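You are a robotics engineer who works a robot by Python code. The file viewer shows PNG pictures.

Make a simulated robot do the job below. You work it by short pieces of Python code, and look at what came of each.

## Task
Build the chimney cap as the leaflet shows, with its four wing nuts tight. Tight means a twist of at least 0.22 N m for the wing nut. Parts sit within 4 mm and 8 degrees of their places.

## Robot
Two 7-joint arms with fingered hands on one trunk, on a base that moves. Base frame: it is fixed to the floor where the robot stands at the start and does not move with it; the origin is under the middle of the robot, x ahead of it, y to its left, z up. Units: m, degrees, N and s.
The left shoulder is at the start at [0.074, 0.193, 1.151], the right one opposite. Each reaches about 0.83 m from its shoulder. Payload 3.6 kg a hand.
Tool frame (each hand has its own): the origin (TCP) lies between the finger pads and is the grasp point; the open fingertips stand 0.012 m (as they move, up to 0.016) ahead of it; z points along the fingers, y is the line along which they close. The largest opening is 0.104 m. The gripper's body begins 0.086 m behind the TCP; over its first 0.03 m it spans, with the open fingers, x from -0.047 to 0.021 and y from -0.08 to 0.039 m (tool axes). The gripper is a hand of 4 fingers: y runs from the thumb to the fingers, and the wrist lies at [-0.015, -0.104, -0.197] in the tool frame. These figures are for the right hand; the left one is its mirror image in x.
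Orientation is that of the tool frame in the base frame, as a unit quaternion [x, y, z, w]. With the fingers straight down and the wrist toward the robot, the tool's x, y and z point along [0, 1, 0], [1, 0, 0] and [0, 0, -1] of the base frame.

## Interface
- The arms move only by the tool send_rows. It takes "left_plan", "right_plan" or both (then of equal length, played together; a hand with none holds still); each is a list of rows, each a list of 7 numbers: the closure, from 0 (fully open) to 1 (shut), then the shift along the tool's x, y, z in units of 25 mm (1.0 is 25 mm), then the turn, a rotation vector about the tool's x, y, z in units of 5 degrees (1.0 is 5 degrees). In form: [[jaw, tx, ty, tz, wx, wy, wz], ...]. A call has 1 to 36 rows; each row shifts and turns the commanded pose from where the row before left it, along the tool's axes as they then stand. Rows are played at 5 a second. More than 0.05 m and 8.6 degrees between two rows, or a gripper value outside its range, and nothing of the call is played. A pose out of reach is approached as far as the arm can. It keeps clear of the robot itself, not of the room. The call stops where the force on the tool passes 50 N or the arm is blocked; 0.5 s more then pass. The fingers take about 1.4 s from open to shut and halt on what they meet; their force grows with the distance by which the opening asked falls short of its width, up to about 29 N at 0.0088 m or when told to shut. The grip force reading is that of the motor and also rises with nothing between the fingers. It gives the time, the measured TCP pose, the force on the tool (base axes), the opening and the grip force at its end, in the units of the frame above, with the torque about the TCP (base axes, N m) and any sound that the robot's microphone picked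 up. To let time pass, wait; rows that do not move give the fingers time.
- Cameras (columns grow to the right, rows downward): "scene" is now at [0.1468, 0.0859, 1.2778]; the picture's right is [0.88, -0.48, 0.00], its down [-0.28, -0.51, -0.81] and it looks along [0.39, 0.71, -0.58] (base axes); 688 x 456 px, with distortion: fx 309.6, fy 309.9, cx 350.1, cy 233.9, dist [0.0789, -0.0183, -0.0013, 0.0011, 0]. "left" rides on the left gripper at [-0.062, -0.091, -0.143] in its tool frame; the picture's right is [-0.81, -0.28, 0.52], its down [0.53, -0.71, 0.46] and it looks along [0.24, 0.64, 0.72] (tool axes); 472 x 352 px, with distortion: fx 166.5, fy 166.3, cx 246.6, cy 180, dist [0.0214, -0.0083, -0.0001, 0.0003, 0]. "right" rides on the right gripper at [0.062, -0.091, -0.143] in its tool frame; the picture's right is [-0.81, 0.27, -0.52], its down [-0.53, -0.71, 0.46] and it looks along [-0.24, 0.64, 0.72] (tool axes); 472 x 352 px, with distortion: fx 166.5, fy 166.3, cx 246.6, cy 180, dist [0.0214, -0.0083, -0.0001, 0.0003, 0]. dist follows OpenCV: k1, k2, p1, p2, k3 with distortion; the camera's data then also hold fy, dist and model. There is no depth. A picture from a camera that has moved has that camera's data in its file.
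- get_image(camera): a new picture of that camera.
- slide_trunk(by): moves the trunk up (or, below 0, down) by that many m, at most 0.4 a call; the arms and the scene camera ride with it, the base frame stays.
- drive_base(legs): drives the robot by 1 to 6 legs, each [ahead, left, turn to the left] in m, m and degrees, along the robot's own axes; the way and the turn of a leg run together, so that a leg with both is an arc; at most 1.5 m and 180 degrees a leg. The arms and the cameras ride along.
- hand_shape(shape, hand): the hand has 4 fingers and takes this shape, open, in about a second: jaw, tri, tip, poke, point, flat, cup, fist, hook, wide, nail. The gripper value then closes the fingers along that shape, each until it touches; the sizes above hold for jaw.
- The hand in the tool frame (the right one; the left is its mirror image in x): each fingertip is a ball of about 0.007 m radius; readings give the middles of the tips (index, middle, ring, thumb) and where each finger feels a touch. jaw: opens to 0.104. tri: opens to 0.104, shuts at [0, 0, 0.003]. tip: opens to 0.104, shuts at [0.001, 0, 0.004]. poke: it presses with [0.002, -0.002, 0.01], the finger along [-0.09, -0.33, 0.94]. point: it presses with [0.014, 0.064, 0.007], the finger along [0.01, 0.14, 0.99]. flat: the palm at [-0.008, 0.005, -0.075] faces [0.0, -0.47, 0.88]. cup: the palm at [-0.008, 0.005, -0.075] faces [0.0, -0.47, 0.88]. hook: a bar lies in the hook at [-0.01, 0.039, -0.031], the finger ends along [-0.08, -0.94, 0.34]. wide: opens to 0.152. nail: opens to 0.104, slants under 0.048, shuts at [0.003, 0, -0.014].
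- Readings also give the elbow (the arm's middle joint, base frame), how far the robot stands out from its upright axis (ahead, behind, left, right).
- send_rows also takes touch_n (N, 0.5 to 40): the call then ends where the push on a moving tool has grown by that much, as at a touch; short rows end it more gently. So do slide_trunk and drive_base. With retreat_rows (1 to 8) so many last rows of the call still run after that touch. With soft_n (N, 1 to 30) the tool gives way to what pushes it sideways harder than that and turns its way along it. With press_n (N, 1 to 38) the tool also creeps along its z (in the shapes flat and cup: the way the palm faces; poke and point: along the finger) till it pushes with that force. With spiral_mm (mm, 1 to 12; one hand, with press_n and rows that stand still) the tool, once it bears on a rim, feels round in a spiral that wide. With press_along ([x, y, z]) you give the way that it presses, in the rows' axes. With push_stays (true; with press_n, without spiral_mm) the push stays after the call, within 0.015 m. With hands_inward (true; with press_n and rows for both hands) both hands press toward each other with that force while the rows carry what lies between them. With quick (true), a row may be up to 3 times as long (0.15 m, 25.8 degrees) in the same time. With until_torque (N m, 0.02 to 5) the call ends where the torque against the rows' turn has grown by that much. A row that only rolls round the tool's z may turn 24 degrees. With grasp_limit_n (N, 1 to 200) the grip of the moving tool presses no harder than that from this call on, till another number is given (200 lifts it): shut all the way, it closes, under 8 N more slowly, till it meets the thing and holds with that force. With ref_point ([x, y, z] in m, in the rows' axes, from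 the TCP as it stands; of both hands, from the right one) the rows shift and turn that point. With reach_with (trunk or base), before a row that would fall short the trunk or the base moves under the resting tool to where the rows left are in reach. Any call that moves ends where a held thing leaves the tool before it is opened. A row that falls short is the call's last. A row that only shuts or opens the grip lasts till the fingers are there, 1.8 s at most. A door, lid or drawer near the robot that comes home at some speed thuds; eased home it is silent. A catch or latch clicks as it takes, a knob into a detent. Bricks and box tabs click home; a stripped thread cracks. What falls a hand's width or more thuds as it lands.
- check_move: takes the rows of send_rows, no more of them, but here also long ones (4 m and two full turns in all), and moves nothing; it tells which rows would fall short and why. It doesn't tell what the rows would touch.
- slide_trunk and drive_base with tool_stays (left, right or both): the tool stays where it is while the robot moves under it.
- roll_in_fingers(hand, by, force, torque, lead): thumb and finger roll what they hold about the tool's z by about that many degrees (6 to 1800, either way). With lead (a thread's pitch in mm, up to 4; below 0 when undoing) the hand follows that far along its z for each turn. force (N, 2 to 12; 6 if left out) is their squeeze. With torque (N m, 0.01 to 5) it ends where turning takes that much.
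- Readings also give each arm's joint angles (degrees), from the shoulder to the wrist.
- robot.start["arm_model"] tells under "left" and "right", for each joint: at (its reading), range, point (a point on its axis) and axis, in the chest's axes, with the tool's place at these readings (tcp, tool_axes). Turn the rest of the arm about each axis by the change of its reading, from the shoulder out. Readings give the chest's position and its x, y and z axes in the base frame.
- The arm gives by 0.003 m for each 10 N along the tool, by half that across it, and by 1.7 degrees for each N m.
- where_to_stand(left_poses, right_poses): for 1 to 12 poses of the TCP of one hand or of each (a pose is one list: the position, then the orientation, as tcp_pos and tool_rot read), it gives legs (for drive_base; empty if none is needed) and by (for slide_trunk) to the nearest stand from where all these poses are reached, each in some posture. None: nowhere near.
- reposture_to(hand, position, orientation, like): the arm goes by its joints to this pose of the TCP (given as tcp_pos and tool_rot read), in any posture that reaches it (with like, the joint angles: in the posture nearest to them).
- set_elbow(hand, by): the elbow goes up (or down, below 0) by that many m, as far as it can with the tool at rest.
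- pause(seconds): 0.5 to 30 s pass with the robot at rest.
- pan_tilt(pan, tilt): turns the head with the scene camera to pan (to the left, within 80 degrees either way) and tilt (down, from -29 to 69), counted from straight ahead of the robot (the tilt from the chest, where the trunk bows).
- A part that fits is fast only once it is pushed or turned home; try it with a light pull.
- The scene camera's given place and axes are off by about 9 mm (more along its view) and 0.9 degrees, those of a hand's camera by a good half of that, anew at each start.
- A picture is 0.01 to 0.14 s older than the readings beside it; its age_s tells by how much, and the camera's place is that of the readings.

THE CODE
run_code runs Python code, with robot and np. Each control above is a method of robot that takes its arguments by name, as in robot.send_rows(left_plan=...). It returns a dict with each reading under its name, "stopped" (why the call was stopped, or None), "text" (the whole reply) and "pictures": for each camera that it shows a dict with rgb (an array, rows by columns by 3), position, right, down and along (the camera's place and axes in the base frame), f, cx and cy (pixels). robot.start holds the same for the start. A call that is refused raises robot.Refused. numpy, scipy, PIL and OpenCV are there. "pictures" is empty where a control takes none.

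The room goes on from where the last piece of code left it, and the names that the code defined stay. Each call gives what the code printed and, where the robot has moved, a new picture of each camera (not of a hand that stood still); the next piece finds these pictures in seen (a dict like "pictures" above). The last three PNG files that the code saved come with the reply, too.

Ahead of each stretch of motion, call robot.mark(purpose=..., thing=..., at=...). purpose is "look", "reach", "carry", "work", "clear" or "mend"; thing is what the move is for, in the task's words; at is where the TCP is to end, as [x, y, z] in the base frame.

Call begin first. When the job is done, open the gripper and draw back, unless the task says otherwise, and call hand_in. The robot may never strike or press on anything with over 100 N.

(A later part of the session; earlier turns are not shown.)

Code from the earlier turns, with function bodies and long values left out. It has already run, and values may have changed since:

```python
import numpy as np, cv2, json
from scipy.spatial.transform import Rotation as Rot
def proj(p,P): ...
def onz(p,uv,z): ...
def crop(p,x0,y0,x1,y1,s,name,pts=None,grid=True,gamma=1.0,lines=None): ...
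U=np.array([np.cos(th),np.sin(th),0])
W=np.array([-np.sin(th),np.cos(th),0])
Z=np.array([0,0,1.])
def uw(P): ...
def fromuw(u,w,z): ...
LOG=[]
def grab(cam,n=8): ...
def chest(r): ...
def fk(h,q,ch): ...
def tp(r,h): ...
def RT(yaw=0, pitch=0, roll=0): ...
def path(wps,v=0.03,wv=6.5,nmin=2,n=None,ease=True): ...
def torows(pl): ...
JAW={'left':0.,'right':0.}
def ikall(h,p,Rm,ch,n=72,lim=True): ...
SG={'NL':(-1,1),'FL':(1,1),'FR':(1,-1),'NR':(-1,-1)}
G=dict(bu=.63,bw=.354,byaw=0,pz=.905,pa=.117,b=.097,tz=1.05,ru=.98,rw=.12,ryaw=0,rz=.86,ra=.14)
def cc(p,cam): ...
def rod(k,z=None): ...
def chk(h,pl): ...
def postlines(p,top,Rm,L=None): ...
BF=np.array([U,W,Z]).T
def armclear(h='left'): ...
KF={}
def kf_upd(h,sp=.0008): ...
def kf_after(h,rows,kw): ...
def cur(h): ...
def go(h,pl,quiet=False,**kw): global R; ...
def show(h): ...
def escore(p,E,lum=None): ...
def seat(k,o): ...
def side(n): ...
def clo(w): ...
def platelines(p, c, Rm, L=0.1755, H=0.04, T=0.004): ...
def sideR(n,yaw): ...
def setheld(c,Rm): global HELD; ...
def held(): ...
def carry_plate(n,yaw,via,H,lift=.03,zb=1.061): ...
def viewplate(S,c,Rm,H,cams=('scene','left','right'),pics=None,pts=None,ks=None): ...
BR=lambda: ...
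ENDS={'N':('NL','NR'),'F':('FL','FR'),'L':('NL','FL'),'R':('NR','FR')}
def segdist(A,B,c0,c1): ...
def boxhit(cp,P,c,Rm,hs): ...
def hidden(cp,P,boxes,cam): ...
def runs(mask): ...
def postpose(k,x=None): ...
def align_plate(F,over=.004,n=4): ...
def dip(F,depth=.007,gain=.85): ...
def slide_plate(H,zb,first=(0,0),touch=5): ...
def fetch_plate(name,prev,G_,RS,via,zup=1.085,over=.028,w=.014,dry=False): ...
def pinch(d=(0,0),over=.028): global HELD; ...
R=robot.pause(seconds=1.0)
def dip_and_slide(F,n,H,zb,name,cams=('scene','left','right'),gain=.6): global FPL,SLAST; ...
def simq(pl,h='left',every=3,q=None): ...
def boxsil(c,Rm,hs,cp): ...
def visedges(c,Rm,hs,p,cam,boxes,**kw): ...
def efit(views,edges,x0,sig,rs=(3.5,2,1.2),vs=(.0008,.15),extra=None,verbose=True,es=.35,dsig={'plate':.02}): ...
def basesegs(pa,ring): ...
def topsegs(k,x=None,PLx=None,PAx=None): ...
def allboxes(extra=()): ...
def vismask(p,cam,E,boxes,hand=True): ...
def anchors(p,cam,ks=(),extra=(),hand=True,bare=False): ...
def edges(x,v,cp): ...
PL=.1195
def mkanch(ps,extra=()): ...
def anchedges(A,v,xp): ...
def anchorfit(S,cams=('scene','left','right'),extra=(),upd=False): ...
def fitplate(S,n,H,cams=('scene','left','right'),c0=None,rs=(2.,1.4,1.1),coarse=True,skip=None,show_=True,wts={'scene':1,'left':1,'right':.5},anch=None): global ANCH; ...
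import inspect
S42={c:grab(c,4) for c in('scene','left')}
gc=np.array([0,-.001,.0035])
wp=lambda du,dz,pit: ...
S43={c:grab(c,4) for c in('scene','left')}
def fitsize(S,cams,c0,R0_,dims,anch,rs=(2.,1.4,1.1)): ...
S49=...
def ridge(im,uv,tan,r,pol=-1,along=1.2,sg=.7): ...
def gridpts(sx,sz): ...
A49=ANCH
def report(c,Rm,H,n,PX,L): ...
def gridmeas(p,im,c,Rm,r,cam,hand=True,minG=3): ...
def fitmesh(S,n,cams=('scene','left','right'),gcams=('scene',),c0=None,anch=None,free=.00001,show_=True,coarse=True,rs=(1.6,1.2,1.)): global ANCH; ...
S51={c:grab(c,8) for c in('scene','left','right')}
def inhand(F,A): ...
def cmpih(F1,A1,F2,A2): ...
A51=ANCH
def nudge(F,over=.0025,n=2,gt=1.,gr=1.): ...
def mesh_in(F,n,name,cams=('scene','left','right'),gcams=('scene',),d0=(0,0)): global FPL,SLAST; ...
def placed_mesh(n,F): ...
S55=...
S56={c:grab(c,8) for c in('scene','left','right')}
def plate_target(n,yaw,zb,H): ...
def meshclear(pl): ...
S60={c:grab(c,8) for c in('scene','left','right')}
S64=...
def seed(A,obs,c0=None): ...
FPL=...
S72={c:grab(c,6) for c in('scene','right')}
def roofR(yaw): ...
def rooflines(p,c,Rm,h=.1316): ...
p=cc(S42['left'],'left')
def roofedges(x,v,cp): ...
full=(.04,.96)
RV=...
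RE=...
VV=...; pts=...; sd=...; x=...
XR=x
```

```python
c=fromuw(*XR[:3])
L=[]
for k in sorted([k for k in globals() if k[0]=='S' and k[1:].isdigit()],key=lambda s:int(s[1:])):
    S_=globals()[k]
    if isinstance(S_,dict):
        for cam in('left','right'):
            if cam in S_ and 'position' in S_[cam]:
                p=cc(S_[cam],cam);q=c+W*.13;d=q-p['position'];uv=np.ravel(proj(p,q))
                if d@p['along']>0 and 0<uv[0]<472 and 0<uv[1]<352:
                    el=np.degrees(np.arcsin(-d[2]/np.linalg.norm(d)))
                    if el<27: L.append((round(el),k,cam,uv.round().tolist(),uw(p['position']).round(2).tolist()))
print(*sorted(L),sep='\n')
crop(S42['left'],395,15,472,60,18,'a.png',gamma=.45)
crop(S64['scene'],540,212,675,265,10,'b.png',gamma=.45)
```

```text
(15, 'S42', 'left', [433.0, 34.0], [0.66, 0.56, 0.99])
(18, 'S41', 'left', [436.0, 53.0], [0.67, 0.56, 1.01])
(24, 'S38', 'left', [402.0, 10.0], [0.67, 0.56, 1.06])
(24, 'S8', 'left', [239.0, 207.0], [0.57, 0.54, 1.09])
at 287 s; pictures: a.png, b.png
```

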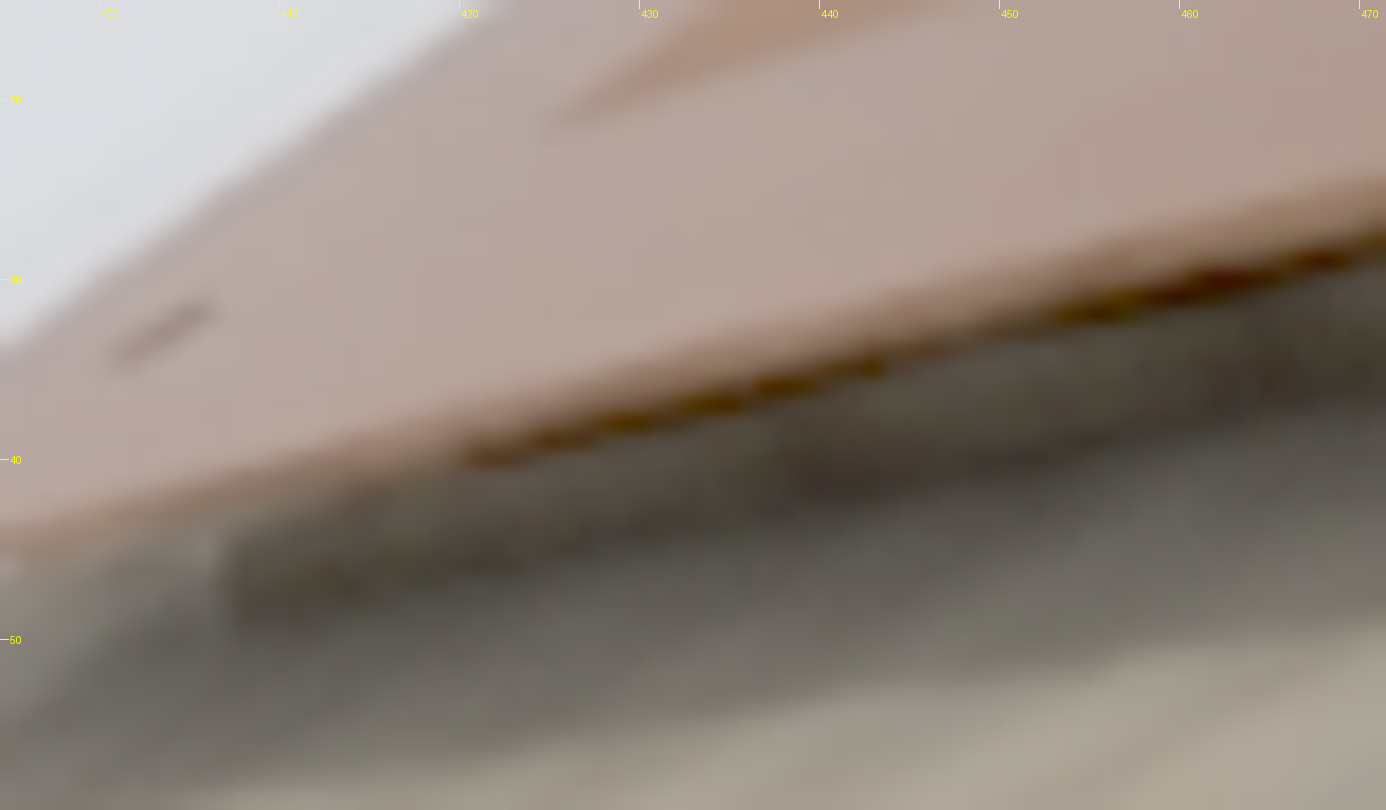

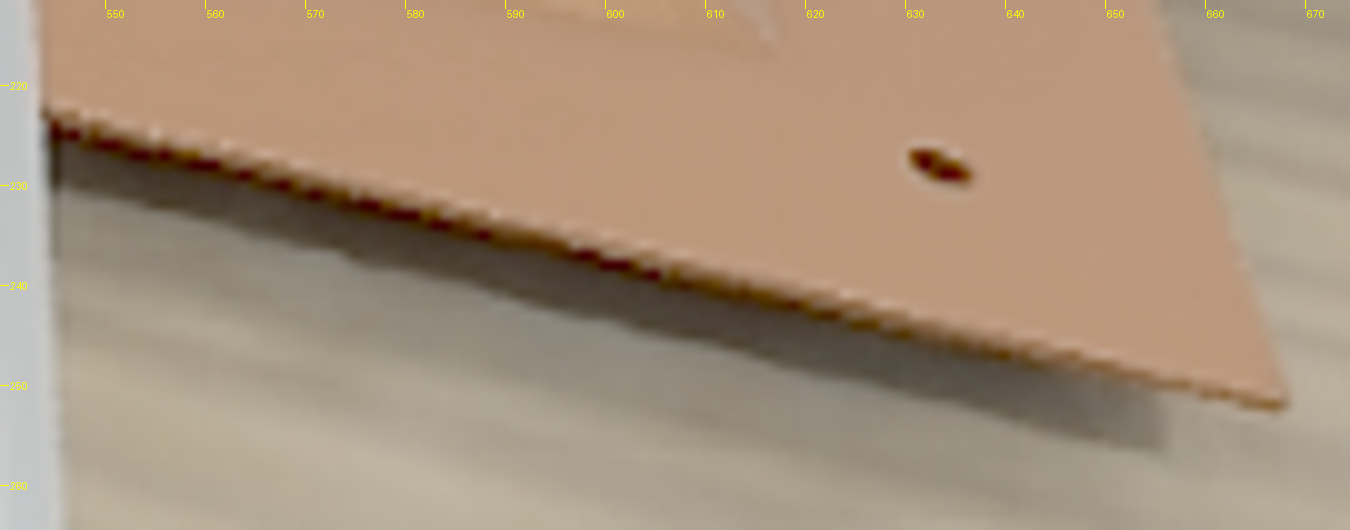

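```python
def RG(h,th=48,ro=18,ya=0,base=0):
    s=1 if h=='right' else -1
    z=np.array([0,s,0.]);y=np.array([0,0,-1.]);M=np.array([np.cross(y,z),y,z]).T
    M=Rot.from_euler('z',base-s*ya,degrees=True).as_matrix()@Rot.from_euler('y',-ro,degrees=True).as_matrix()@Rot.from_euler('x',-s*th,degrees=True).as_matrix()@M
    return BF@M
print(BF.round(3),uw(RG('left')[:,2]).round(2),uw(RG('left')[:,1]).round(2),uw(RG('right')[:,2]).round(2))
ch0=chest(R)
def chat(du,dw,dz=0): return (ch0[0]+U*du+W*dw+Z*dz,ch0[1])
def opts(h,p,Rm,ch,br=-1,n=36):
    Q,EL=ikall(h,p,Rm,ch,n);ok=(Q[:,5]*br>0)&(Q[:,1]<100)&(Q[:,1]>-10) if len(Q) else []
    wr=uw(p+Rm@np.array([.015 if h=='left' else -.015,-.104,-.197]));print(h,'wrist',wr.round(3))
    if len(Q):
        for q,e in zip(Q[ok],EL[ok]):
            if e[2]>1.03: print('    ',q.round(0),'elbow',uw(e).round(2))
for du,dw in((.06,-.08),):
  for ro,ya,ug in((18,0,.945),):
    for br in(-1,1):
        print(du,dw,ro,ya,br)
        for h,s in(('left',1),('right',-1)):
            opts(h,fromuw(ug,.158+s*.112,.88),RG(h,48,ro,ya),chat(du,dw),br,n=18)
```

```text
[[ 0.949 -0.314  0.   ]
 [ 0.314  0.949  0.   ]
 [ 0.     0.     1.   ]] [ 0.23 -0.67 -0.71] [ 0.21  0.74 -0.64] [ 0.23  0.67 -0.71]
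0.06 -0.08 18 0 -1
left wrist [0.864 0.325 1.081]
     [ 94.  12. -51.  59.  45. -85. 123.] elbow [0.62 0.47 1.04]
     [103.  17. -71.  59.  61. -77. 129.] elbow [0.62 0.49 1.07]
     [113.  18. -91.  59.  78. -67. 133.] elbow [0.63 0.49 1.11]
     [ 122.   17. -112.   59.   94.  -57.  134.] elbow [0.63 0.48 1.16]
     [ 130.   12. -132.   59.  114.  -47.  131.] elbow [0.63 0.46 1.19]
right wrist [ 0.864 -0.009  1.081]
     [ 130.   28. -129.   60.  114.  -48.  113.] elbow [ 0.61 -0.09  1.18]
     [ 120.   32. -106.   60.   95.  -58.  117.] elbow [ 0.6  -0.11  1.15]
     [108.  33. -83.  60.  78. -68. 116.] elbow [ 0.59 -0.11  1.1 ]
     [ 98.  30. -60.  60.  62. -78. 112.] elbow [ 0.59 -0.1   1.06]
0.06 -0.08 18 0 1
left wrist [0.864 0.325 1.081]
     [  94.   12.  -51.   59. -135.   85.  -57.] elbow [0.62 0.47 1.04]
     [ 103.   17.  -71.   59. -119.   77.  -51.] elbow [0.62 0.49 1.07]
     [ 113.   18.  -91.   59. -102.   67.  -47.] elbow [0.63 0.49 1.11]
     [ 122.   17. -112.   59.  -86.   57.  -46.] elbow [0.63 0.48 1.16]
     [ 130.   12. -132.   59.  -66.   47.  -49.] elbow [0.63 0.46 1.19]
right wrist [ 0.864 -0.009  1.081]
     [ 130.   28. -129.   60.  -66.   48.  -67.] elbow [ 0.61 -0.09  1.18]
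     [ 120.   32. -106.   60.  -85.   58.  -63.] elbow [ 0.6  -0.11  1.15]
     [ 108.   33.  -83.   60. -102.   68.  -64.] elbow [ 0.59 -0.11  1.1 ]
     [  98.   30.  -60.   60. -118.   78.  -68.] elbow [ 0.59 -0.1   1.06]
at 287 s; pictures: none, as the robot has not moved
```

```python
CAGE=np.array([rod(k,z) for k in SG for z in(1.055,1.04)]+[a+(b-a)*t for a,b in [(rod(i,1.035),rod(j,1.035)) for i,j in ENDS.values()] for t in np.linspace(0,1,12)])
def armgap(h,q,ch,pts_=None):
    _,_,pts=fk(h,q,ch);E,Wr,S_=pts[3],pts[5],pts[1];L=np.linalg.norm(E-Wr);d=np.linspace(0,L,25)
    rad=np.where(abs(d-.125)<.045,.067,.052);P=Wr+(E-Wr)*d[:,None]/L
    P=np.vstack([P,np.linspace(E,S_,12)]);rad=np.r_[rad,[.058]*12];C_=CAGE if pts_ is None else pts_
    return (np.linalg.norm(P[:,None]-C_[None],axis=2).min(1)-rad).min()
RC=fromuw(.9638,.158,.8797);RYAW=-.5;RH=.1318
def roofgrasp(h,c,yaw,ug=-.034,ins=.028,th=55,ro=12):
    s=1 if h=='left' else -1;Rm=RG(h,th,ro,0,base=yaw)
    return c+roofR(yaw)@np.array([ug,s*(RH-ins),0])-Rm@gc,Rm
for du,dw in((.06,0),(.06,-.05),(.06,-.10),(.06,-.15),(.07,-.10)):
    ch=chat(du,dw);print(du,dw)
    for h in('left','right'):
        p,Rm=roofgrasp(h,RC,RYAW);Q,EL=ikall(h,p,Rm,ch,36);ok=(Q[:,5]<0)&(Q[:,1]<100)&(Q[:,1]>-15)&(EL[:,2]>1.09) if len(Q) else []
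        print('  ',h,'q4',Q[0,3].round() if len(Q) else None,[(int(q[2]),round(e[2],2),int(armgap(h,q,ch)*1000)) for q,e in zip(Q[ok],EL[ok])] if len(Q) else '')
def pose7(p,Rm): return list(map(float,p))+list(map(float,Rot.from_matrix(Rm).as_quat()))
r=robot.where_to_stand(left_poses=[pose7(*roofgrasp('left',RC,RYAW))],right_poses=[pose7(*roofgrasp('right',RC,RYAW))]);print(r['text'])
print(uw(cc(S72['scene'],'scene')['position']))
print([l for l in robot.start['text'].split('\n') if 'stands out' in l])
```

```text
0.06 0
   left q4 38.0 [(-69, np.float64(1.09), -4), (-78, np.float64(1.11), 2), (-87, np.float64(1.12), 9), (-97, np.float64(1.13), 16), (-106, np.float64(1.14), 22), (-115, np.float64(1.15), 29), (-125, np.float64(1.16), 35), (-134, np.float64(1.17), 39), (-143, np.float64(1.18), 42)]
   right q4 56.0 [(121, np.float64(1.18), 98), (131, np.float64(1.2), 111), (141, np.float64(1.21), 124), (-145, np.float64(1.21), 181), (-134, np.float64(1.19), 183), (-123, np.float64(1.18), 184), (-112, np.float64(1.16), 184), (-100, np.float64(1.14), 183), (-88, np.float64(1.12), 181), (-76, np.float64(1.1), 178)]
0.06 -0.05
   left q4 49.0 [(-74, np.float64(1.09), -3), (-84, np.float64(1.11), 5), (-94, np.float64(1.13), 15), (-103, np.float64(1.14), 25), (-113, np.float64(1.16), 34), (-122, np.float64(1.18), 41), (-132, np.float64(1.19), 47), (-141, np.float64(1.2), 51)]
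   right q4 59.0 [(-138, np.float64(1.21), 211), (-128, np.float64(1.19), 213), (-117, np.float64(1.17), 215), (-106, np.float64(1.15), 215), (-94, np.float64(1.13), 215), (-82, np.float64(1.11), 213)]
0.06 -0.1
   left q4 56.0 [(-79, np.float64(1.1), -1), (-89, np.float64(1.12), 10), (-99, np.float64(1.14), 21), (-110, np.float64(1.16), 32), (-119, np.float64(1.18), 41), (-129, np.float64(1.19), 49), (-138, np.float64(1.21), 55)]
   right q4 60.0 [(-142, np.float64(1.22), 217), (-132, np.float64(1.2), 220), (-121, np.float64(1.18), 222), (-111, np.float64(1.16), 223), (-99, np.float64(1.14), 223), (-88, np.float64(1.12), 222), (-77, np.float64(1.1), 220)]
0.06 -0.15
   left q4 60.0 [(-84, np.float64(1.11), 3), (-95, np.float64(1.13), 15), (-105, np.float64(1.15), 28), (-116, np.float64(1.17), 38), (-126, np.float64(1.19), 47), (-136, np.float64(1.21), 54), (-145, np.float64(1.22), 59)]
   right q4 59.0 [(-144, np.float64(1.22), 222), (-135, np.float64(1.21), 225), (-125, np.float64(1.19), 227), (-115, np.float64(1.17), 229), (-104, np.float64(1.15), 229), (-94, np.float64(1.13), 229), (-83, np.float64(1.11), 228)]
0.07 -0.1
   left q4 60.0 [(-79, np.float64(1.1), 0), (-89, np.float64(1.12), 12), (-100, np.float64(1.14), 24), (-110, np.float64(1.16), 36), (-120, np.float64(1.18), 46), (-130, np.float64(1.2), 54), (-139, np.float64(1.22), 59)]
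   right q4 64.0 [(-142, np.float64(1.22), 220), (-132, np.float64(1.21), 223), (-122, np.float64(1.19), 225), (-111, np.float64(1.17), 226), (-100, np.float64(1.14), 226), (-88, np.float64(1.12), 225), (-77, np.float64(1.1), 224)]
legs: [[0.15, -0.075, 0.0]]
by: 0.0
[0.3691 0.3525 1.2507]
['stands out: [0.432, 0.263, 0.568, 0.289]']
at 287 s; pictures: scene
```

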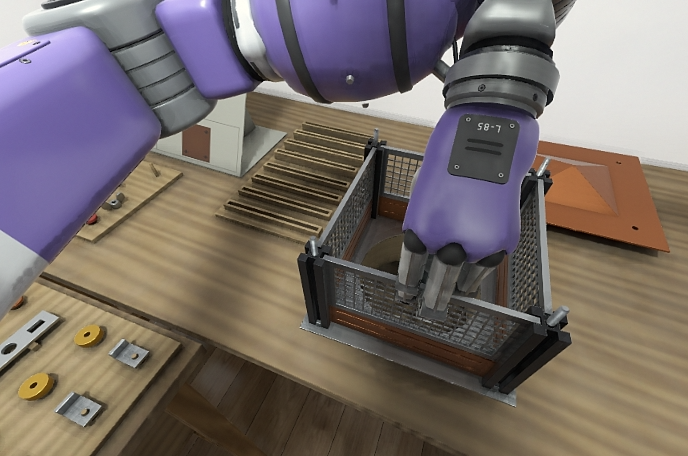

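```python
for S_,fn in((S55,'a.png'),(S60,'b.png')):
    p=cc(S_['left'],'left');L=[]
    for u_ in(.48,):
        L.append(proj(p,np.array([fromuw(u_,w_,.852) for w_ in np.linspace(0,.7,15)])))
    for u_ in(.19,.29,.39,.48):
        L.append(proj(p,np.array([fromuw(u_,w_,0.) for w_ in np.linspace(0,.7,15)])))
    crop(S_['left'],280,0,472,300,4,fn,gamma=.7,lines=L);print(uw(p['position']))
crop(S56['left'],280,0,472,300,4,'c.png',gamma=.7)
```

```text
[0.5472 0.5391 1.2777]
[0.5482 0.3659 1.2438]
at 287 s; pictures: a.png, b.png, c.png
```

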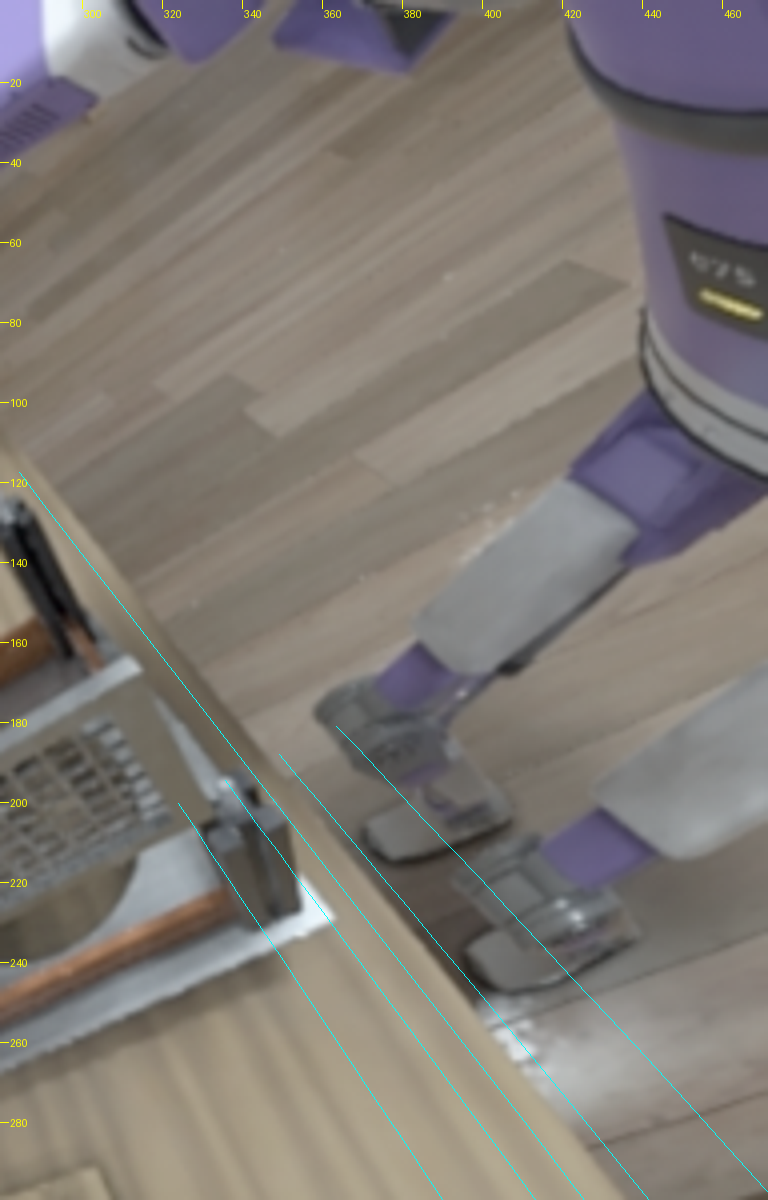

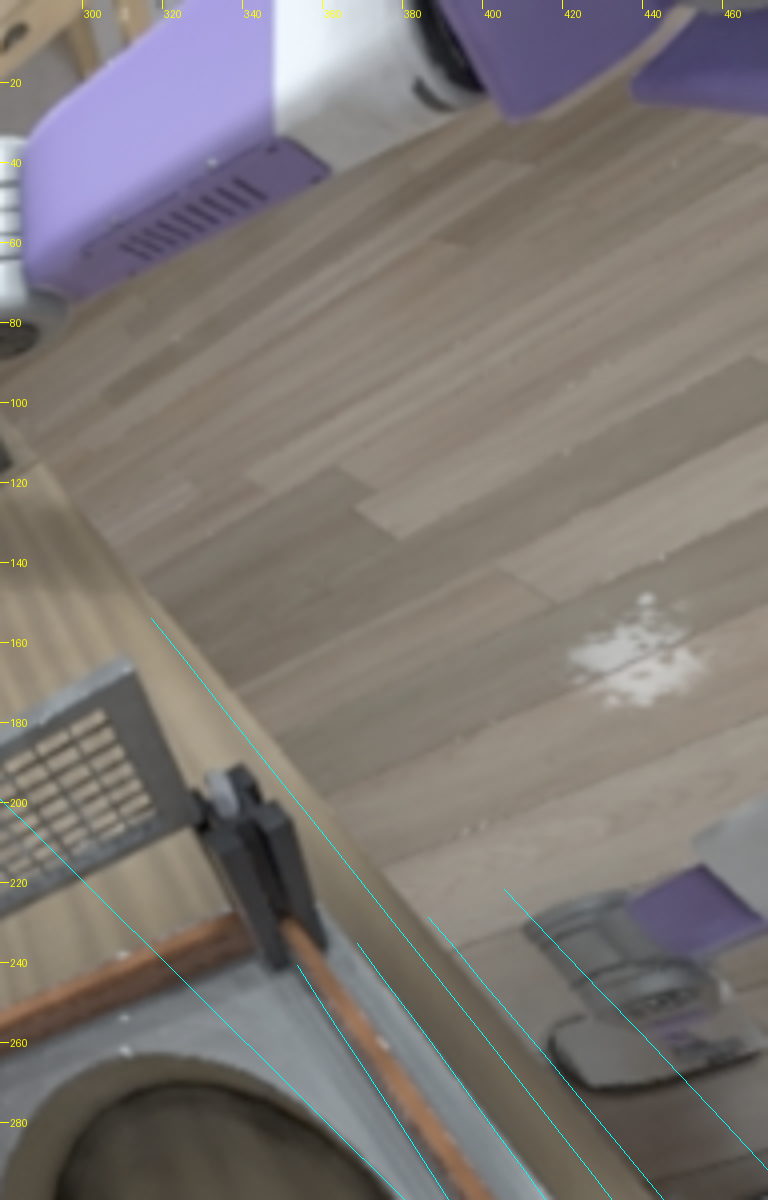

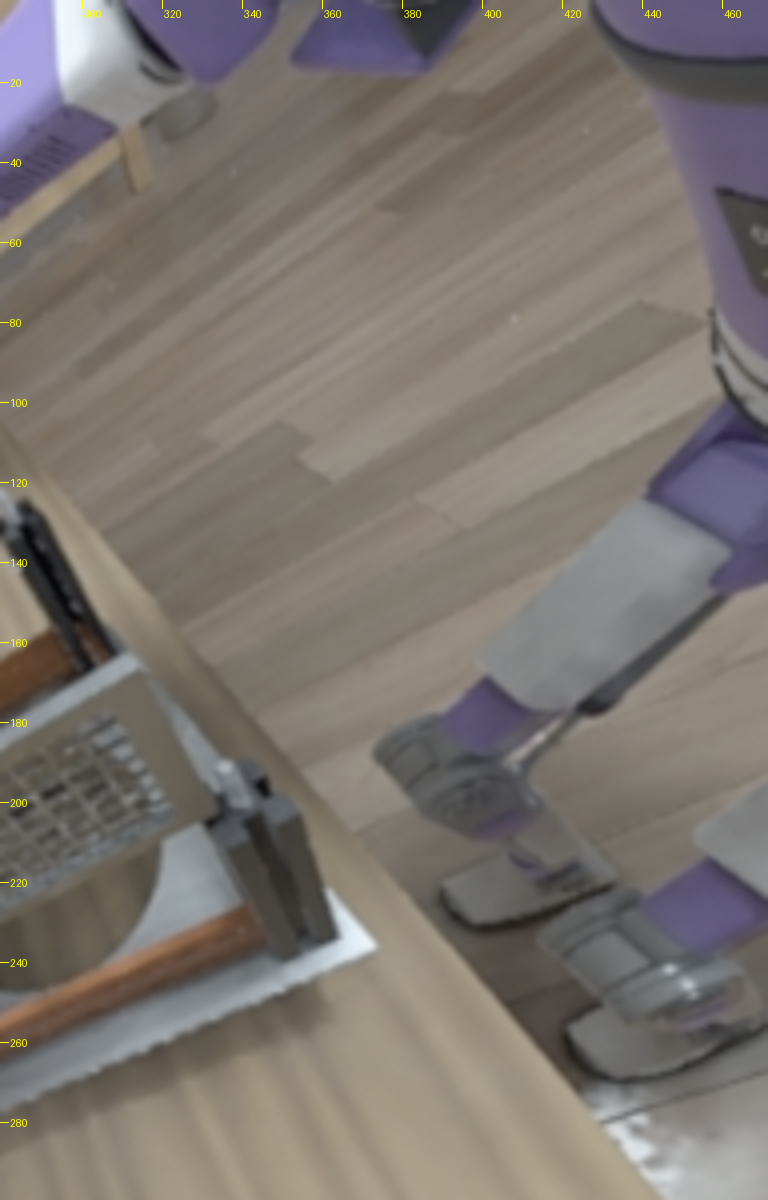

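```python
GR=dict(ug=-.023,ins=.028,th=55,ro=8)
ch=chat(.10,-.07)
for h in('left','right'):
    p,Rm=roofgrasp(h,RC,RYAW,**GR);Q,EL=ikall(h,p,Rm,ch,36);ok=(Q[:,5]<0)&(Q[:,1]<100)&(Q[:,1]>-15)&(EL[:,2]>1.09)
    for q,e in zip(Q[ok],EL[ok]): print('  ',h,q.round(),uw(e).round(2),int(armgap(h,q,ch)*1000))
p0,R0_,_=cur('left');j=clo(.014)
pl=path([(p0,R0_,j),(p0+Z*.04,R0_,j),(fromuw(.545,.385,1.115),RT(-150,4),j),(fromuw(.58,.43,1.13),RT(-100,0),j)],v=.036,wv=7.5)
print(len(pl));r_=chk('left',pl)
if 'every row' in r_['text']:
    robot.mark(purpose='clear',thing='mesh panel 4',at=pl[-1][0].tolist())
    go('left',[[j,0,0,0,0,0,0]],quiet=True);go('left',pl);armclear()
    S73={c:grab(c,8) for c in('scene','left','right')}
    A73=anchorfit(S73)
```

```text
left [107.  13. -77.  59.  68. -88. 134.] [0.67 0.48 1.09] -11
   left [112.  14. -87.  59.  76. -83. 136.] [0.67 0.48 1.11] 5
   left [117.  14. -97.  59.  85. -78. 137.] [0.68 0.48 1.14] 23
   left [ 122.   13. -107.   59.   93.  -73.  137.] [0.68 0.47 1.16] 40
   left [ 126.   11. -117.   59.  102.  -68.  136.] [0.68 0.47 1.18] 50
   left [ 130.    9. -126.   59.  111.  -63.  135.] [0.68 0.46 1.19] 59
   left [ 134.    6. -135.   59.  121.  -59.  132.] [0.67 0.44 1.21] 66
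   left [ 137.    2. -144.   59.  132.  -55.  128.] [0.67 0.43 1.22] 73
   right [ 140.   21. -147.   66.  128.  -52.  115.] [ 0.65 -0.05  1.23] 217
   right [ 136.   25. -137.   66.  117.  -57.  119.] [ 0.64 -0.07  1.22] 218
   right [ 132.   28. -127.   66.  108.  -62.  122.] [ 0.64 -0.08  1.2 ] 219
   right [ 127.   31. -116.   66.   99.  -67.  123.] [ 0.64 -0.09  1.18] 220
   right [ 121.   33. -104.   66.   91.  -73.  124.] [ 0.64 -0.1   1.15] 219
   right [115.  33. -92.  66.  82. -79. 123.] [ 0.63 -0.1   1.13] 218
   right [109.  33. -80.  66.  74. -84. 122.] [ 0.63 -0.1   1.1 ] 217
14
   CHECK: every row is in reach
t=291.3 stop=None left uw=[0.5815 0.43   1.1295] F(uwz)=[ 0.4  0.2 -0.4] T=[-0.    0.02  0.02] w=0.0148 ff=0.1 q=[135.5, 56.0, -75.6, 110.6, 131.8, -82.5, -36.7]
   elbow [0.459 0.746 1.21 ] wrist [0.613 0.53  1.327] axis-to-rod {'NL': 0.26, 'FL': 0.298, 'FR': 0.395, 'NR': 0.372}
      scene rms 0.27 -0 dv [-0.1  0.4  0.3] [ 0.07 -0.04 -0.22]
      left rms 0.29 0.2 dv [-0.  -0.9  0.4] [ 0.02  0.03 -0.06]
      right rms 0.29 -0 dv [ 0.6 -0.6 -0.5] [ 0.05  0.1  -0.07]
   posts {'NL': [0.8, 0.2, 0.3], 'FL': [0.3, -0.0, 0.0], 'FR': [-0.1, -0.2, 4.2], 'NR': [-0.0, 0.1, 2.8]}
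at 291 s; pictures: scene, left
```

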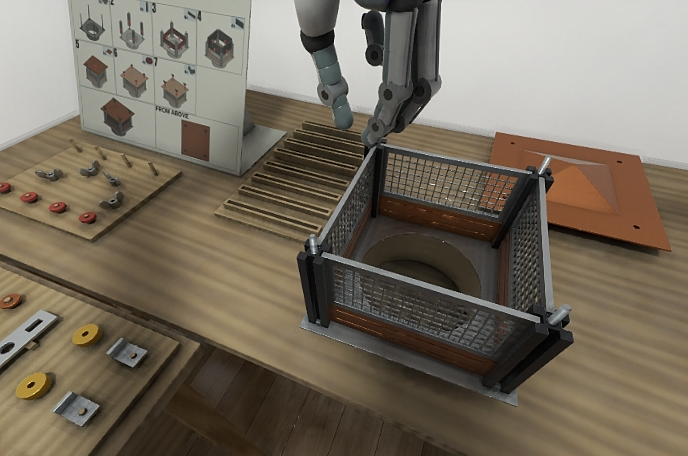

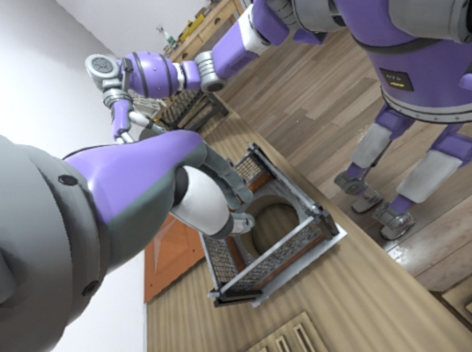

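```python
def basepose(r): x,y,a=r['robot x, y, heading'];return np.array([x,y,0.]),Rot.from_euler('z',a,degrees=True).as_matrix()
def drive(legs,**kw):
    global R
    c0=chest(R);R=robot.drive_base(legs=legs,**kw);LOG.append(R['text']);c1=chest(R);D=c1[1]@c0[1].T
    for h in('left','right'):
        p,Rm,P=KF[h];P=P.copy();P+=np.diag([.001**2]*3+[np.radians(.08)**2]*3)
        KF[h]=[c1[0]+D@(p-c0[0]),D@Rm,P];kf_upd(h)
    print(R['clock'],R['stopped'],R['robot x, y, heading'],uw(basepose(R)[0]),'chest',uw(c1[0]))
    for h in('left','right'): print(h,uw(cur(h)[0]),uw(tp(R,h)[0]))
robot.mark(purpose='reach',thing='roof',at=roofgrasp('left',RC,RYAW,**GR)[0].tolist())
R=robot.pan_tilt(pan=0,tilt=48)
drive([[.10,-.07,0]])
print(R['text'].split('\n')[-1])
S74={c:grab(c,8) for c in('scene','left','right')}
for cam,fn in(('scene','a.png'),('left','b.png'),('right','c.png')):
    p=cc(S74[cam],cam);L=rooflines(p,RC+Z*.0012,roofR(RYAW),RH)[:4] if cam!='left' else []
    for k in SG: L+=postlines(p,rod(k,G['pz']+PL),BR())[:1]
    crop(S74[cam],0,0,*S74[cam]['rgb'].shape[1::-1],2 if cam=='scene' else 3,fn,gamma=.8,lines=L)
```

```text
294.1 None [0.1975, 0.3241, 17.6] [0.2893 0.2457 0.    ] chest [0.346  0.2434 1.1583]
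left [0.6797 0.3599 1.1289] [0.6797 0.3594 1.1285]
right [0.8193 0.0007 1.1   ] [0.8193 0.0005 1.1001]
head pan, tilt: [0.0, 47.9]
at 294 s; pictures: scene, right, left, a.png, b.png, c.png
```

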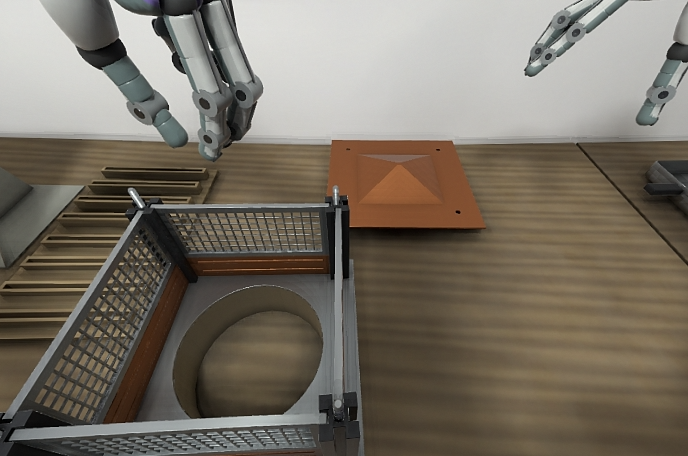

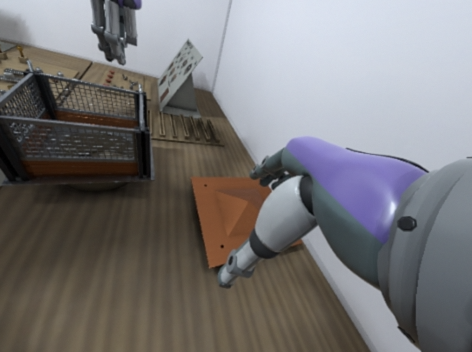

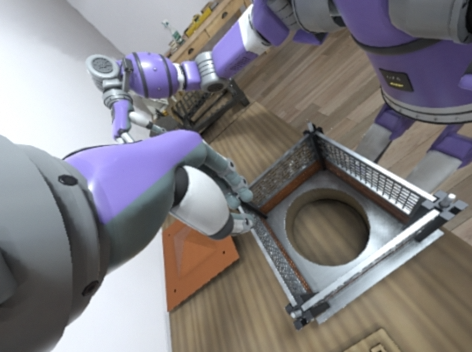

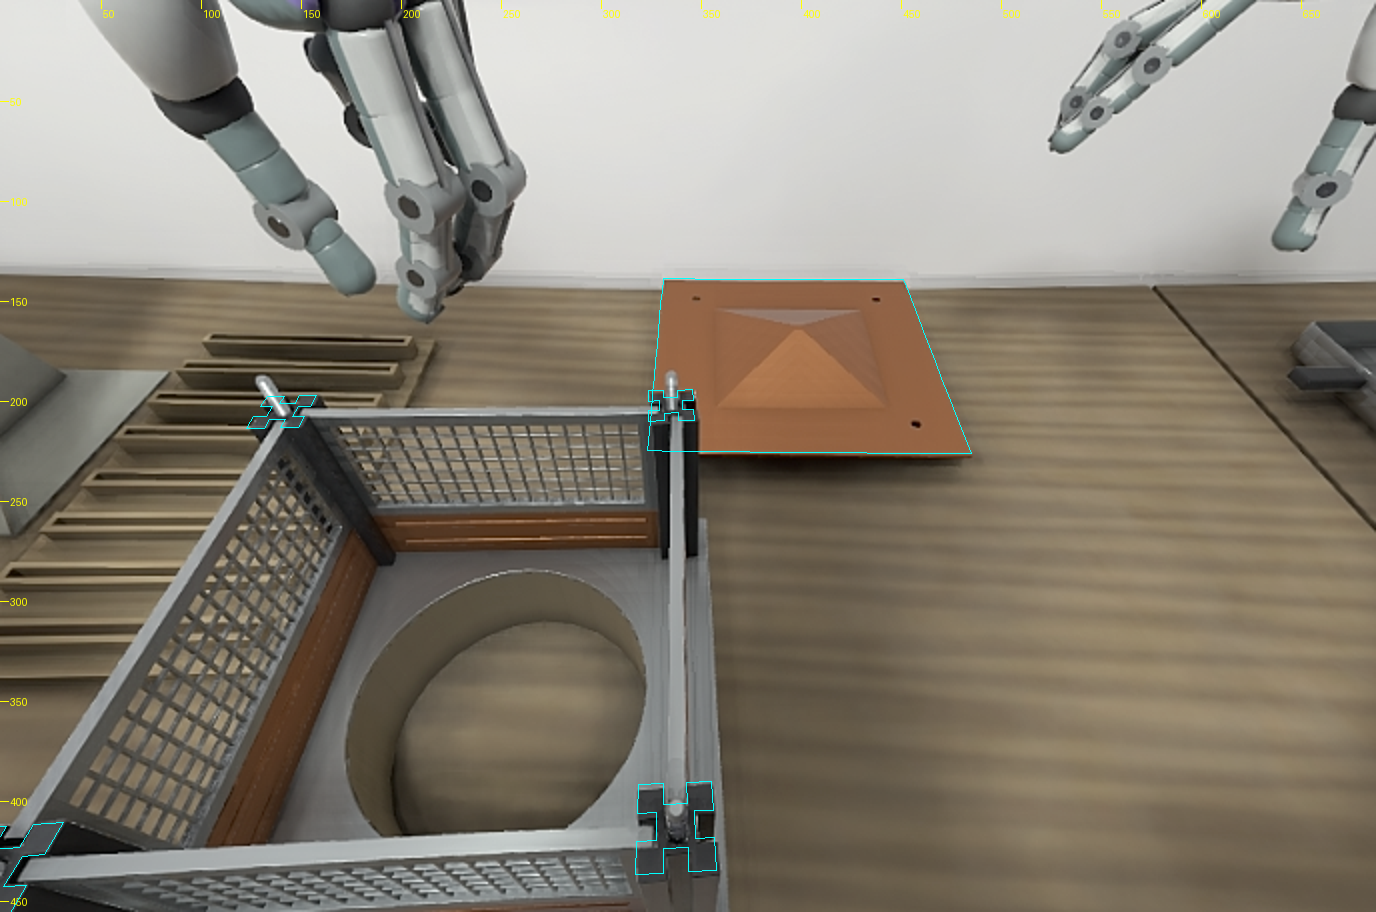

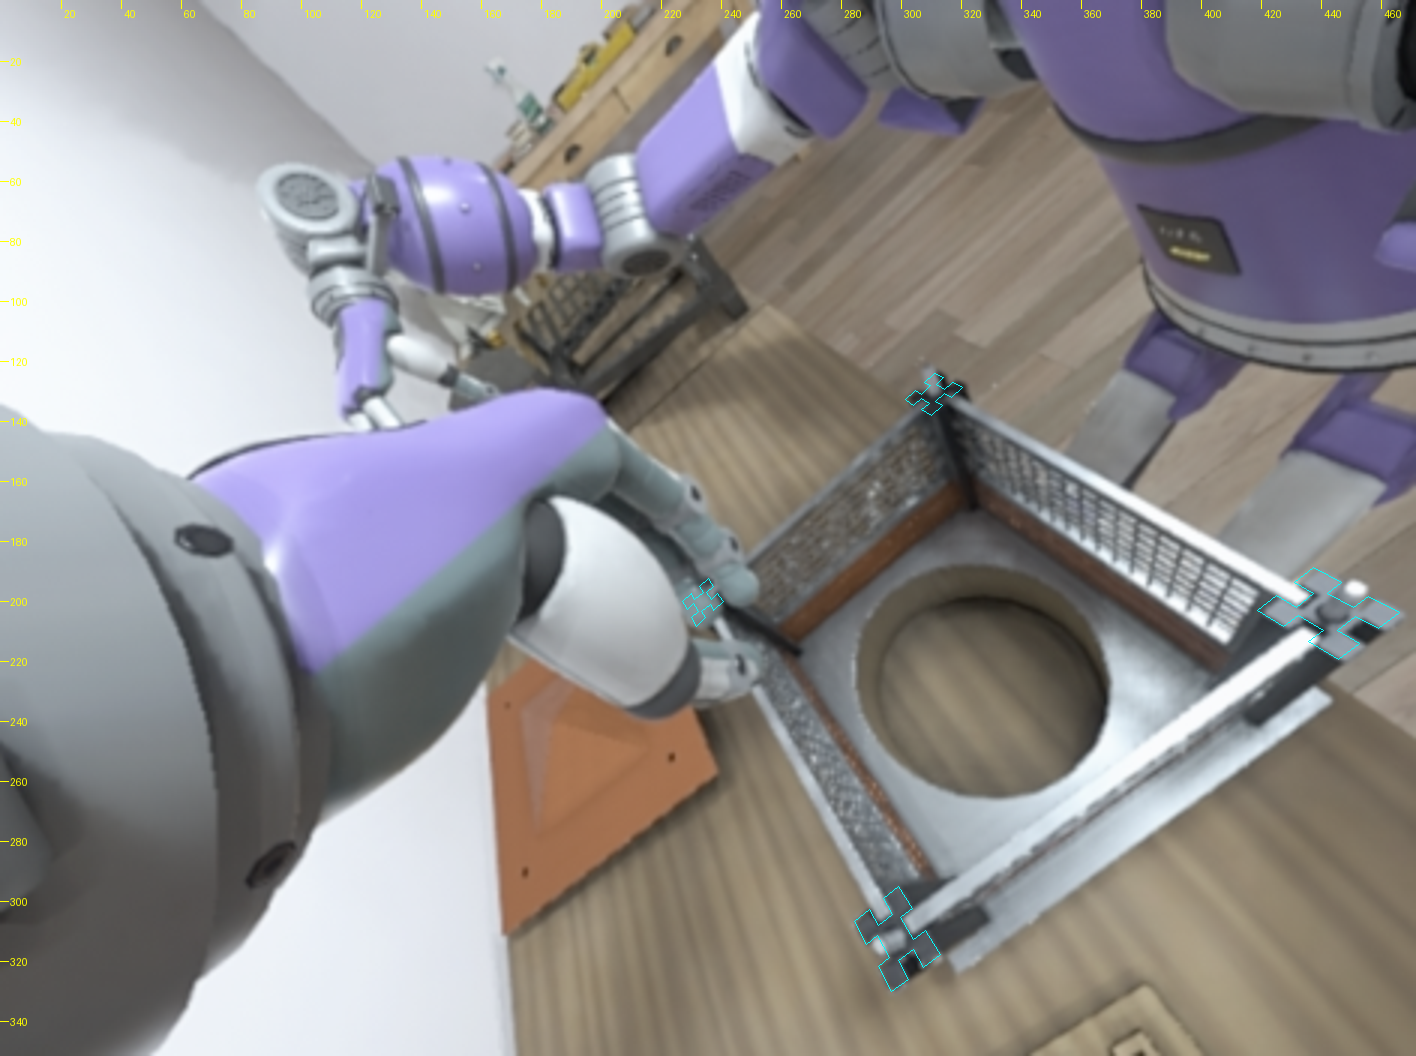

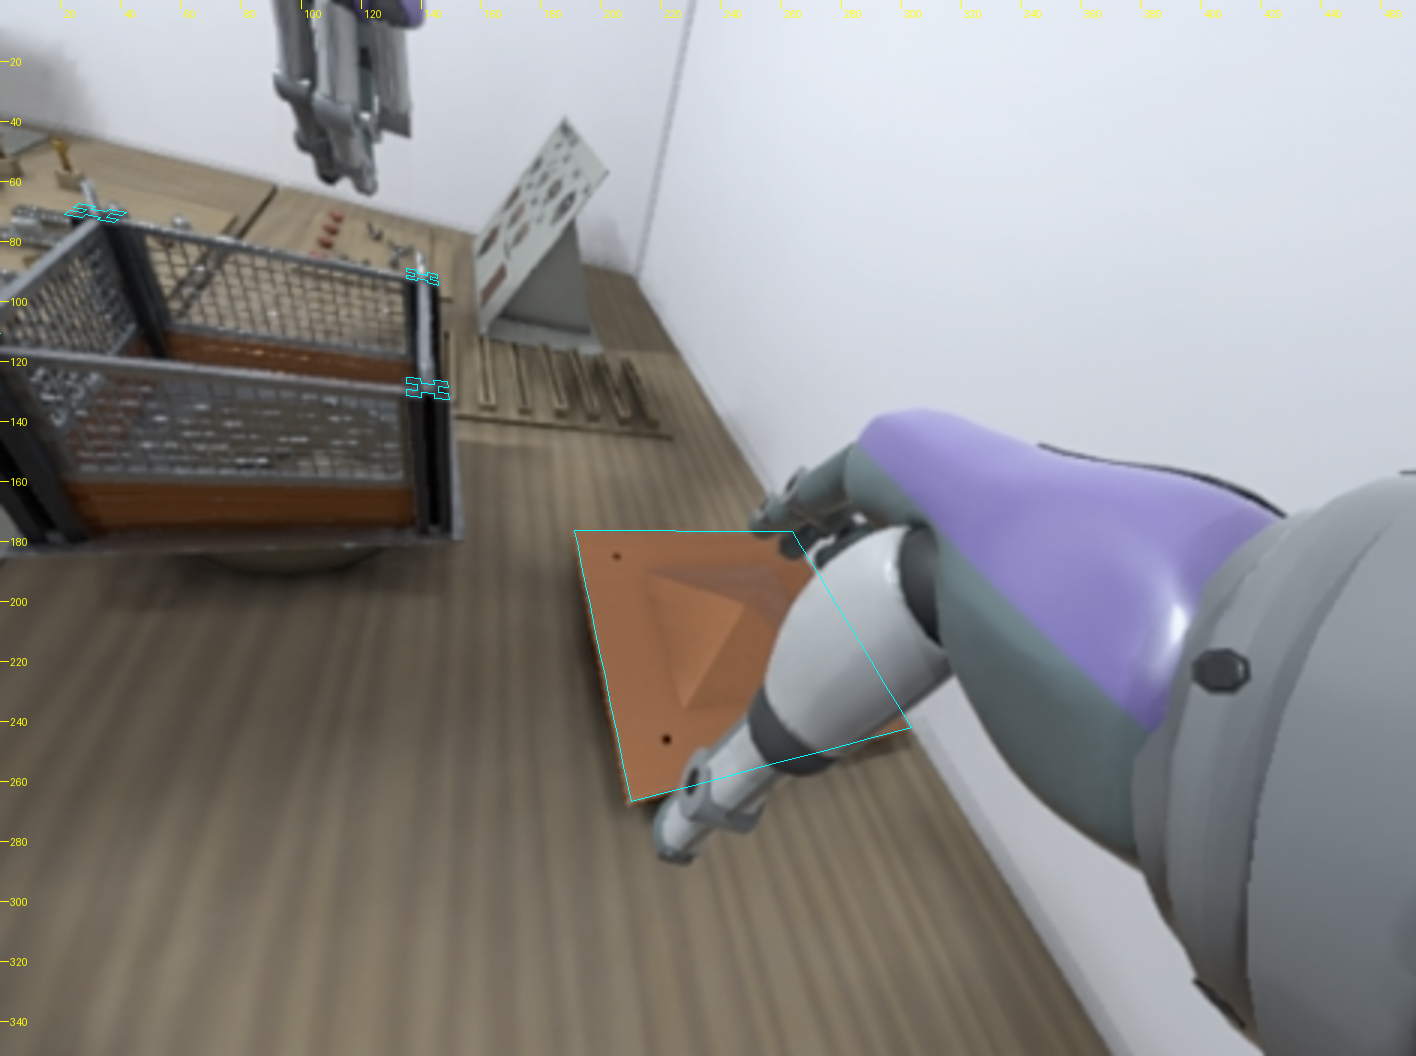

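```python
p=cc(S74['scene'],'scene');print('bench back edge',uw(onz(p,(300,143),.852)).round(3),uw(onz(p,(500,143.5),.852)).round(3))
def go2(pL,pR,quiet=False,**kw):
    global R
    rows={h:(torows(pl) if isinstance(pl[0],tuple) else pl) for h,pl in(('left',pL),('right',pR))}
    R=robot.send_rows(left_plan=rows['left'],right_plan=rows['right'],**kw);LOG.append(R['text'])
    for h in rows:
        JAW[h]=rows[h][-1][0];kf_after(h,rows[h],kw)
        if not quiet: show(h)
    if not quiet: print('   left arm gap',int(armgap('left',np.array(R['left_joint angles']),chest(R))*1000),'elbows',uw(np.array(R['left_elbow'])).round(2),uw(np.array(R['right_elbow'])).round(2))
def chk2(pL,pR):
    r=robot.check_move(left_plan=torows(pL),right_plan=torows(pR));print('   CHECK:',r['text'][:600]);return r
JO=clo(.031)
PG={h:roofgrasp(h,RC,RYAW,**dict(GR,ins=.004)) for h in('left','right')}
pL0,RL0,jl=cur('left');pR0,RR0,jr=cur('right')
n=30
plL=path([(pL0,RL0,jl),(fromuw(.77,.365,1.12),RT(-35,0),JO),(fromuw(.86,.335,1.085),RT(30,-10,0),JO),(PG['left'][0]+Z*.10+W*.006,PG['left'][1],JO)],n=n)
plR=path([(pR0,RR0,jr),(fromuw(.86,0,1.07),RT(0,0,5),JO),(fromuw(.905,.01,1.025),RT(-50,-15,0),JO),(PG['right'][0]+Z*.10-W*.006,PG['right'][1],JO)],n=n)
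print(np.abs(np.array(torows(plL))[:,4:]).max(),np.linalg.norm(np.array(torows(plL))[:,4:],axis=1).max()*5)
chk2(plL,plR)
for h,pl in(('left',plL),('right',plR)): simq(pl,h,every=5)
```

```text
bench back edge [1.126 0.363 0.852] [ 1.123 -0.098  0.852]
1.357891718123486 6.789458846180017
   CHECK: every row is in reach
left fingertips at the last pose, as now bent (base frame): [[0.808, 0.588, 0.973], [0.791, 0.583, 0.97], [0.763, 0.592, 1.029], [0.804, 0.563, 0.989]]
right fingertips at the last pose, as now bent (base frame): [[0.909, 0.275, 0.948], [0.893, 0.27, 0.944], [0.878, 0.261, 0.944], [0.865, 0.361, 1.014]]
0 [0.68 0.36 1.13] [136.  56. -76. 111. 131. -81. -34.] [0.56 0.68 1.21] 0.0 0.161
5 [0.73 0.36 1.13] [140.  59. -81. 114. 114. -72.  -4.] [0.54 0.69 1.22] 0.0 0.165
10 [0.78 0.36 1.12] [145.  54. -88. 115.  93. -73.  35.] [0.55 0.67 1.24] 0.0 0.165
15 [0.82 0.35 1.1 ] [147.  41. -95. 105.  85. -84.  69.] [0.6  0.61 1.26] 0.0 0.159
20 [0.87 0.33 1.08] [144.  26. -99.  86.  87. -93.  94.] [0.64 0.55 1.26] 0.0 0.15
25 [0.91 0.31 1.03] [136.  21. -99.  71.  91. -90. 118.] [0.66 0.52 1.23] 0.0 0.133
29 [0.94 0.29 0.98] [129.  18. -98.  62.  93. -85. 134.] [0.67 0.5  1.19] 0.0 0.117
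0 [0.82 0.   1.1 ] [ 95.  49. -25.  84. 101. -95. -19.] [ 0.56 -0.18  1.08] 0.0 0.28
5 [0.84 0.   1.09] [ 94.  53. -29.  97.  84. -88.   8.] [ 0.55 -0.19  1.09] 0.0 0.28
10 [0.86 0.   1.07] [ 99.  50. -38. 103.  63. -95.  36.] [ 0.57 -0.18  1.09] 0.0 0.28
15 [0.88 0.   1.05] [ 104.   40.  -45.   94.   51. -107.   57.] [ 0.61 -0.14  1.1 ] 0.0 0.28
20 [0.9  0.01 1.03] [ 109.   31.  -52.   76.   46. -115.   75.] [ 0.64 -0.09  1.11] 0.0 0.273
25 [0.93 0.02 1.  ] [ 105.   28.  -44.   68.   47. -113.   95.] [ 0.64 -0.08  1.1 ] 0.0 0.269
29 [0.94 0.02 0.98] [ 101.   27.  -39.   65.   48. -111.  109.] [ 0.64 -0.08  1.08] 0.0 0.267
at 294 s; pictures: scene
```

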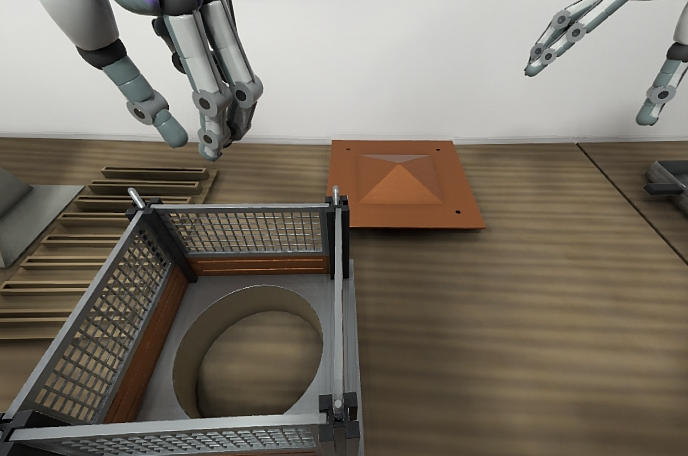

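```python
R=robot.hand_shape(shape='tri',hand='right');LOG.append(R['text'])
go2(plL,plR)
print(R['left_fingertips'],R['right_fingertips'])
S75={c:grab(c,8) for c in('scene','left','right')}
for cam,fn in(('scene','a.png'),('left','b.png'),('right','c.png')):
    p=cc(S75[cam],cam);L=rooflines(p,RC+Z*.0012,roofR(RYAW),RH)
    crop(S75[cam],0,0,*S75[cam]['rgb'].shape[1::-1],2 if cam=='scene' else 3,fn,gamma=.8,lines=L)
```

```text
t=301.5 stop=None left uw=[0.9409 0.2959 0.9821] F(uwz)=[ 0.1  0.5 -0.4] T=[ 0.01 -0.   -0.02] w=0.0313 ff=0.0 q=[127.8, 18.4, -96.8, 62.4, 91.7, -85.7, 134.1]
t=301.5 stop=None right uw=[0.938  0.0208 0.9818] F(uwz)=[0.4 0.1 0.3] T=[ 0.01  0.01 -0.01] w=0.0304 ff=0.1 q=[107.8, 32.3, -56.7, 65.1, 63.0, -103.2, 114.6]
   left arm gap 61 elbows [0.67 0.5  1.19] [ 0.63 -0.1   1.12]
[[-0.0093, 0.0228, 0.0037], [0.0094, 0.0239, 0.004], [0.0249, -0.007, -0.056], [0.0006, -0.0227, 0.0025]] [[0.0088, 0.0228, 0.0039], [-0.0087, 0.0229, 0.0043], [-0.0242, -0.0071, -0.0547], [-0.0005, -0.0242, 0.0036]]
at 301 s; pictures: scene, right, left, a.png, b.png, c.png
```

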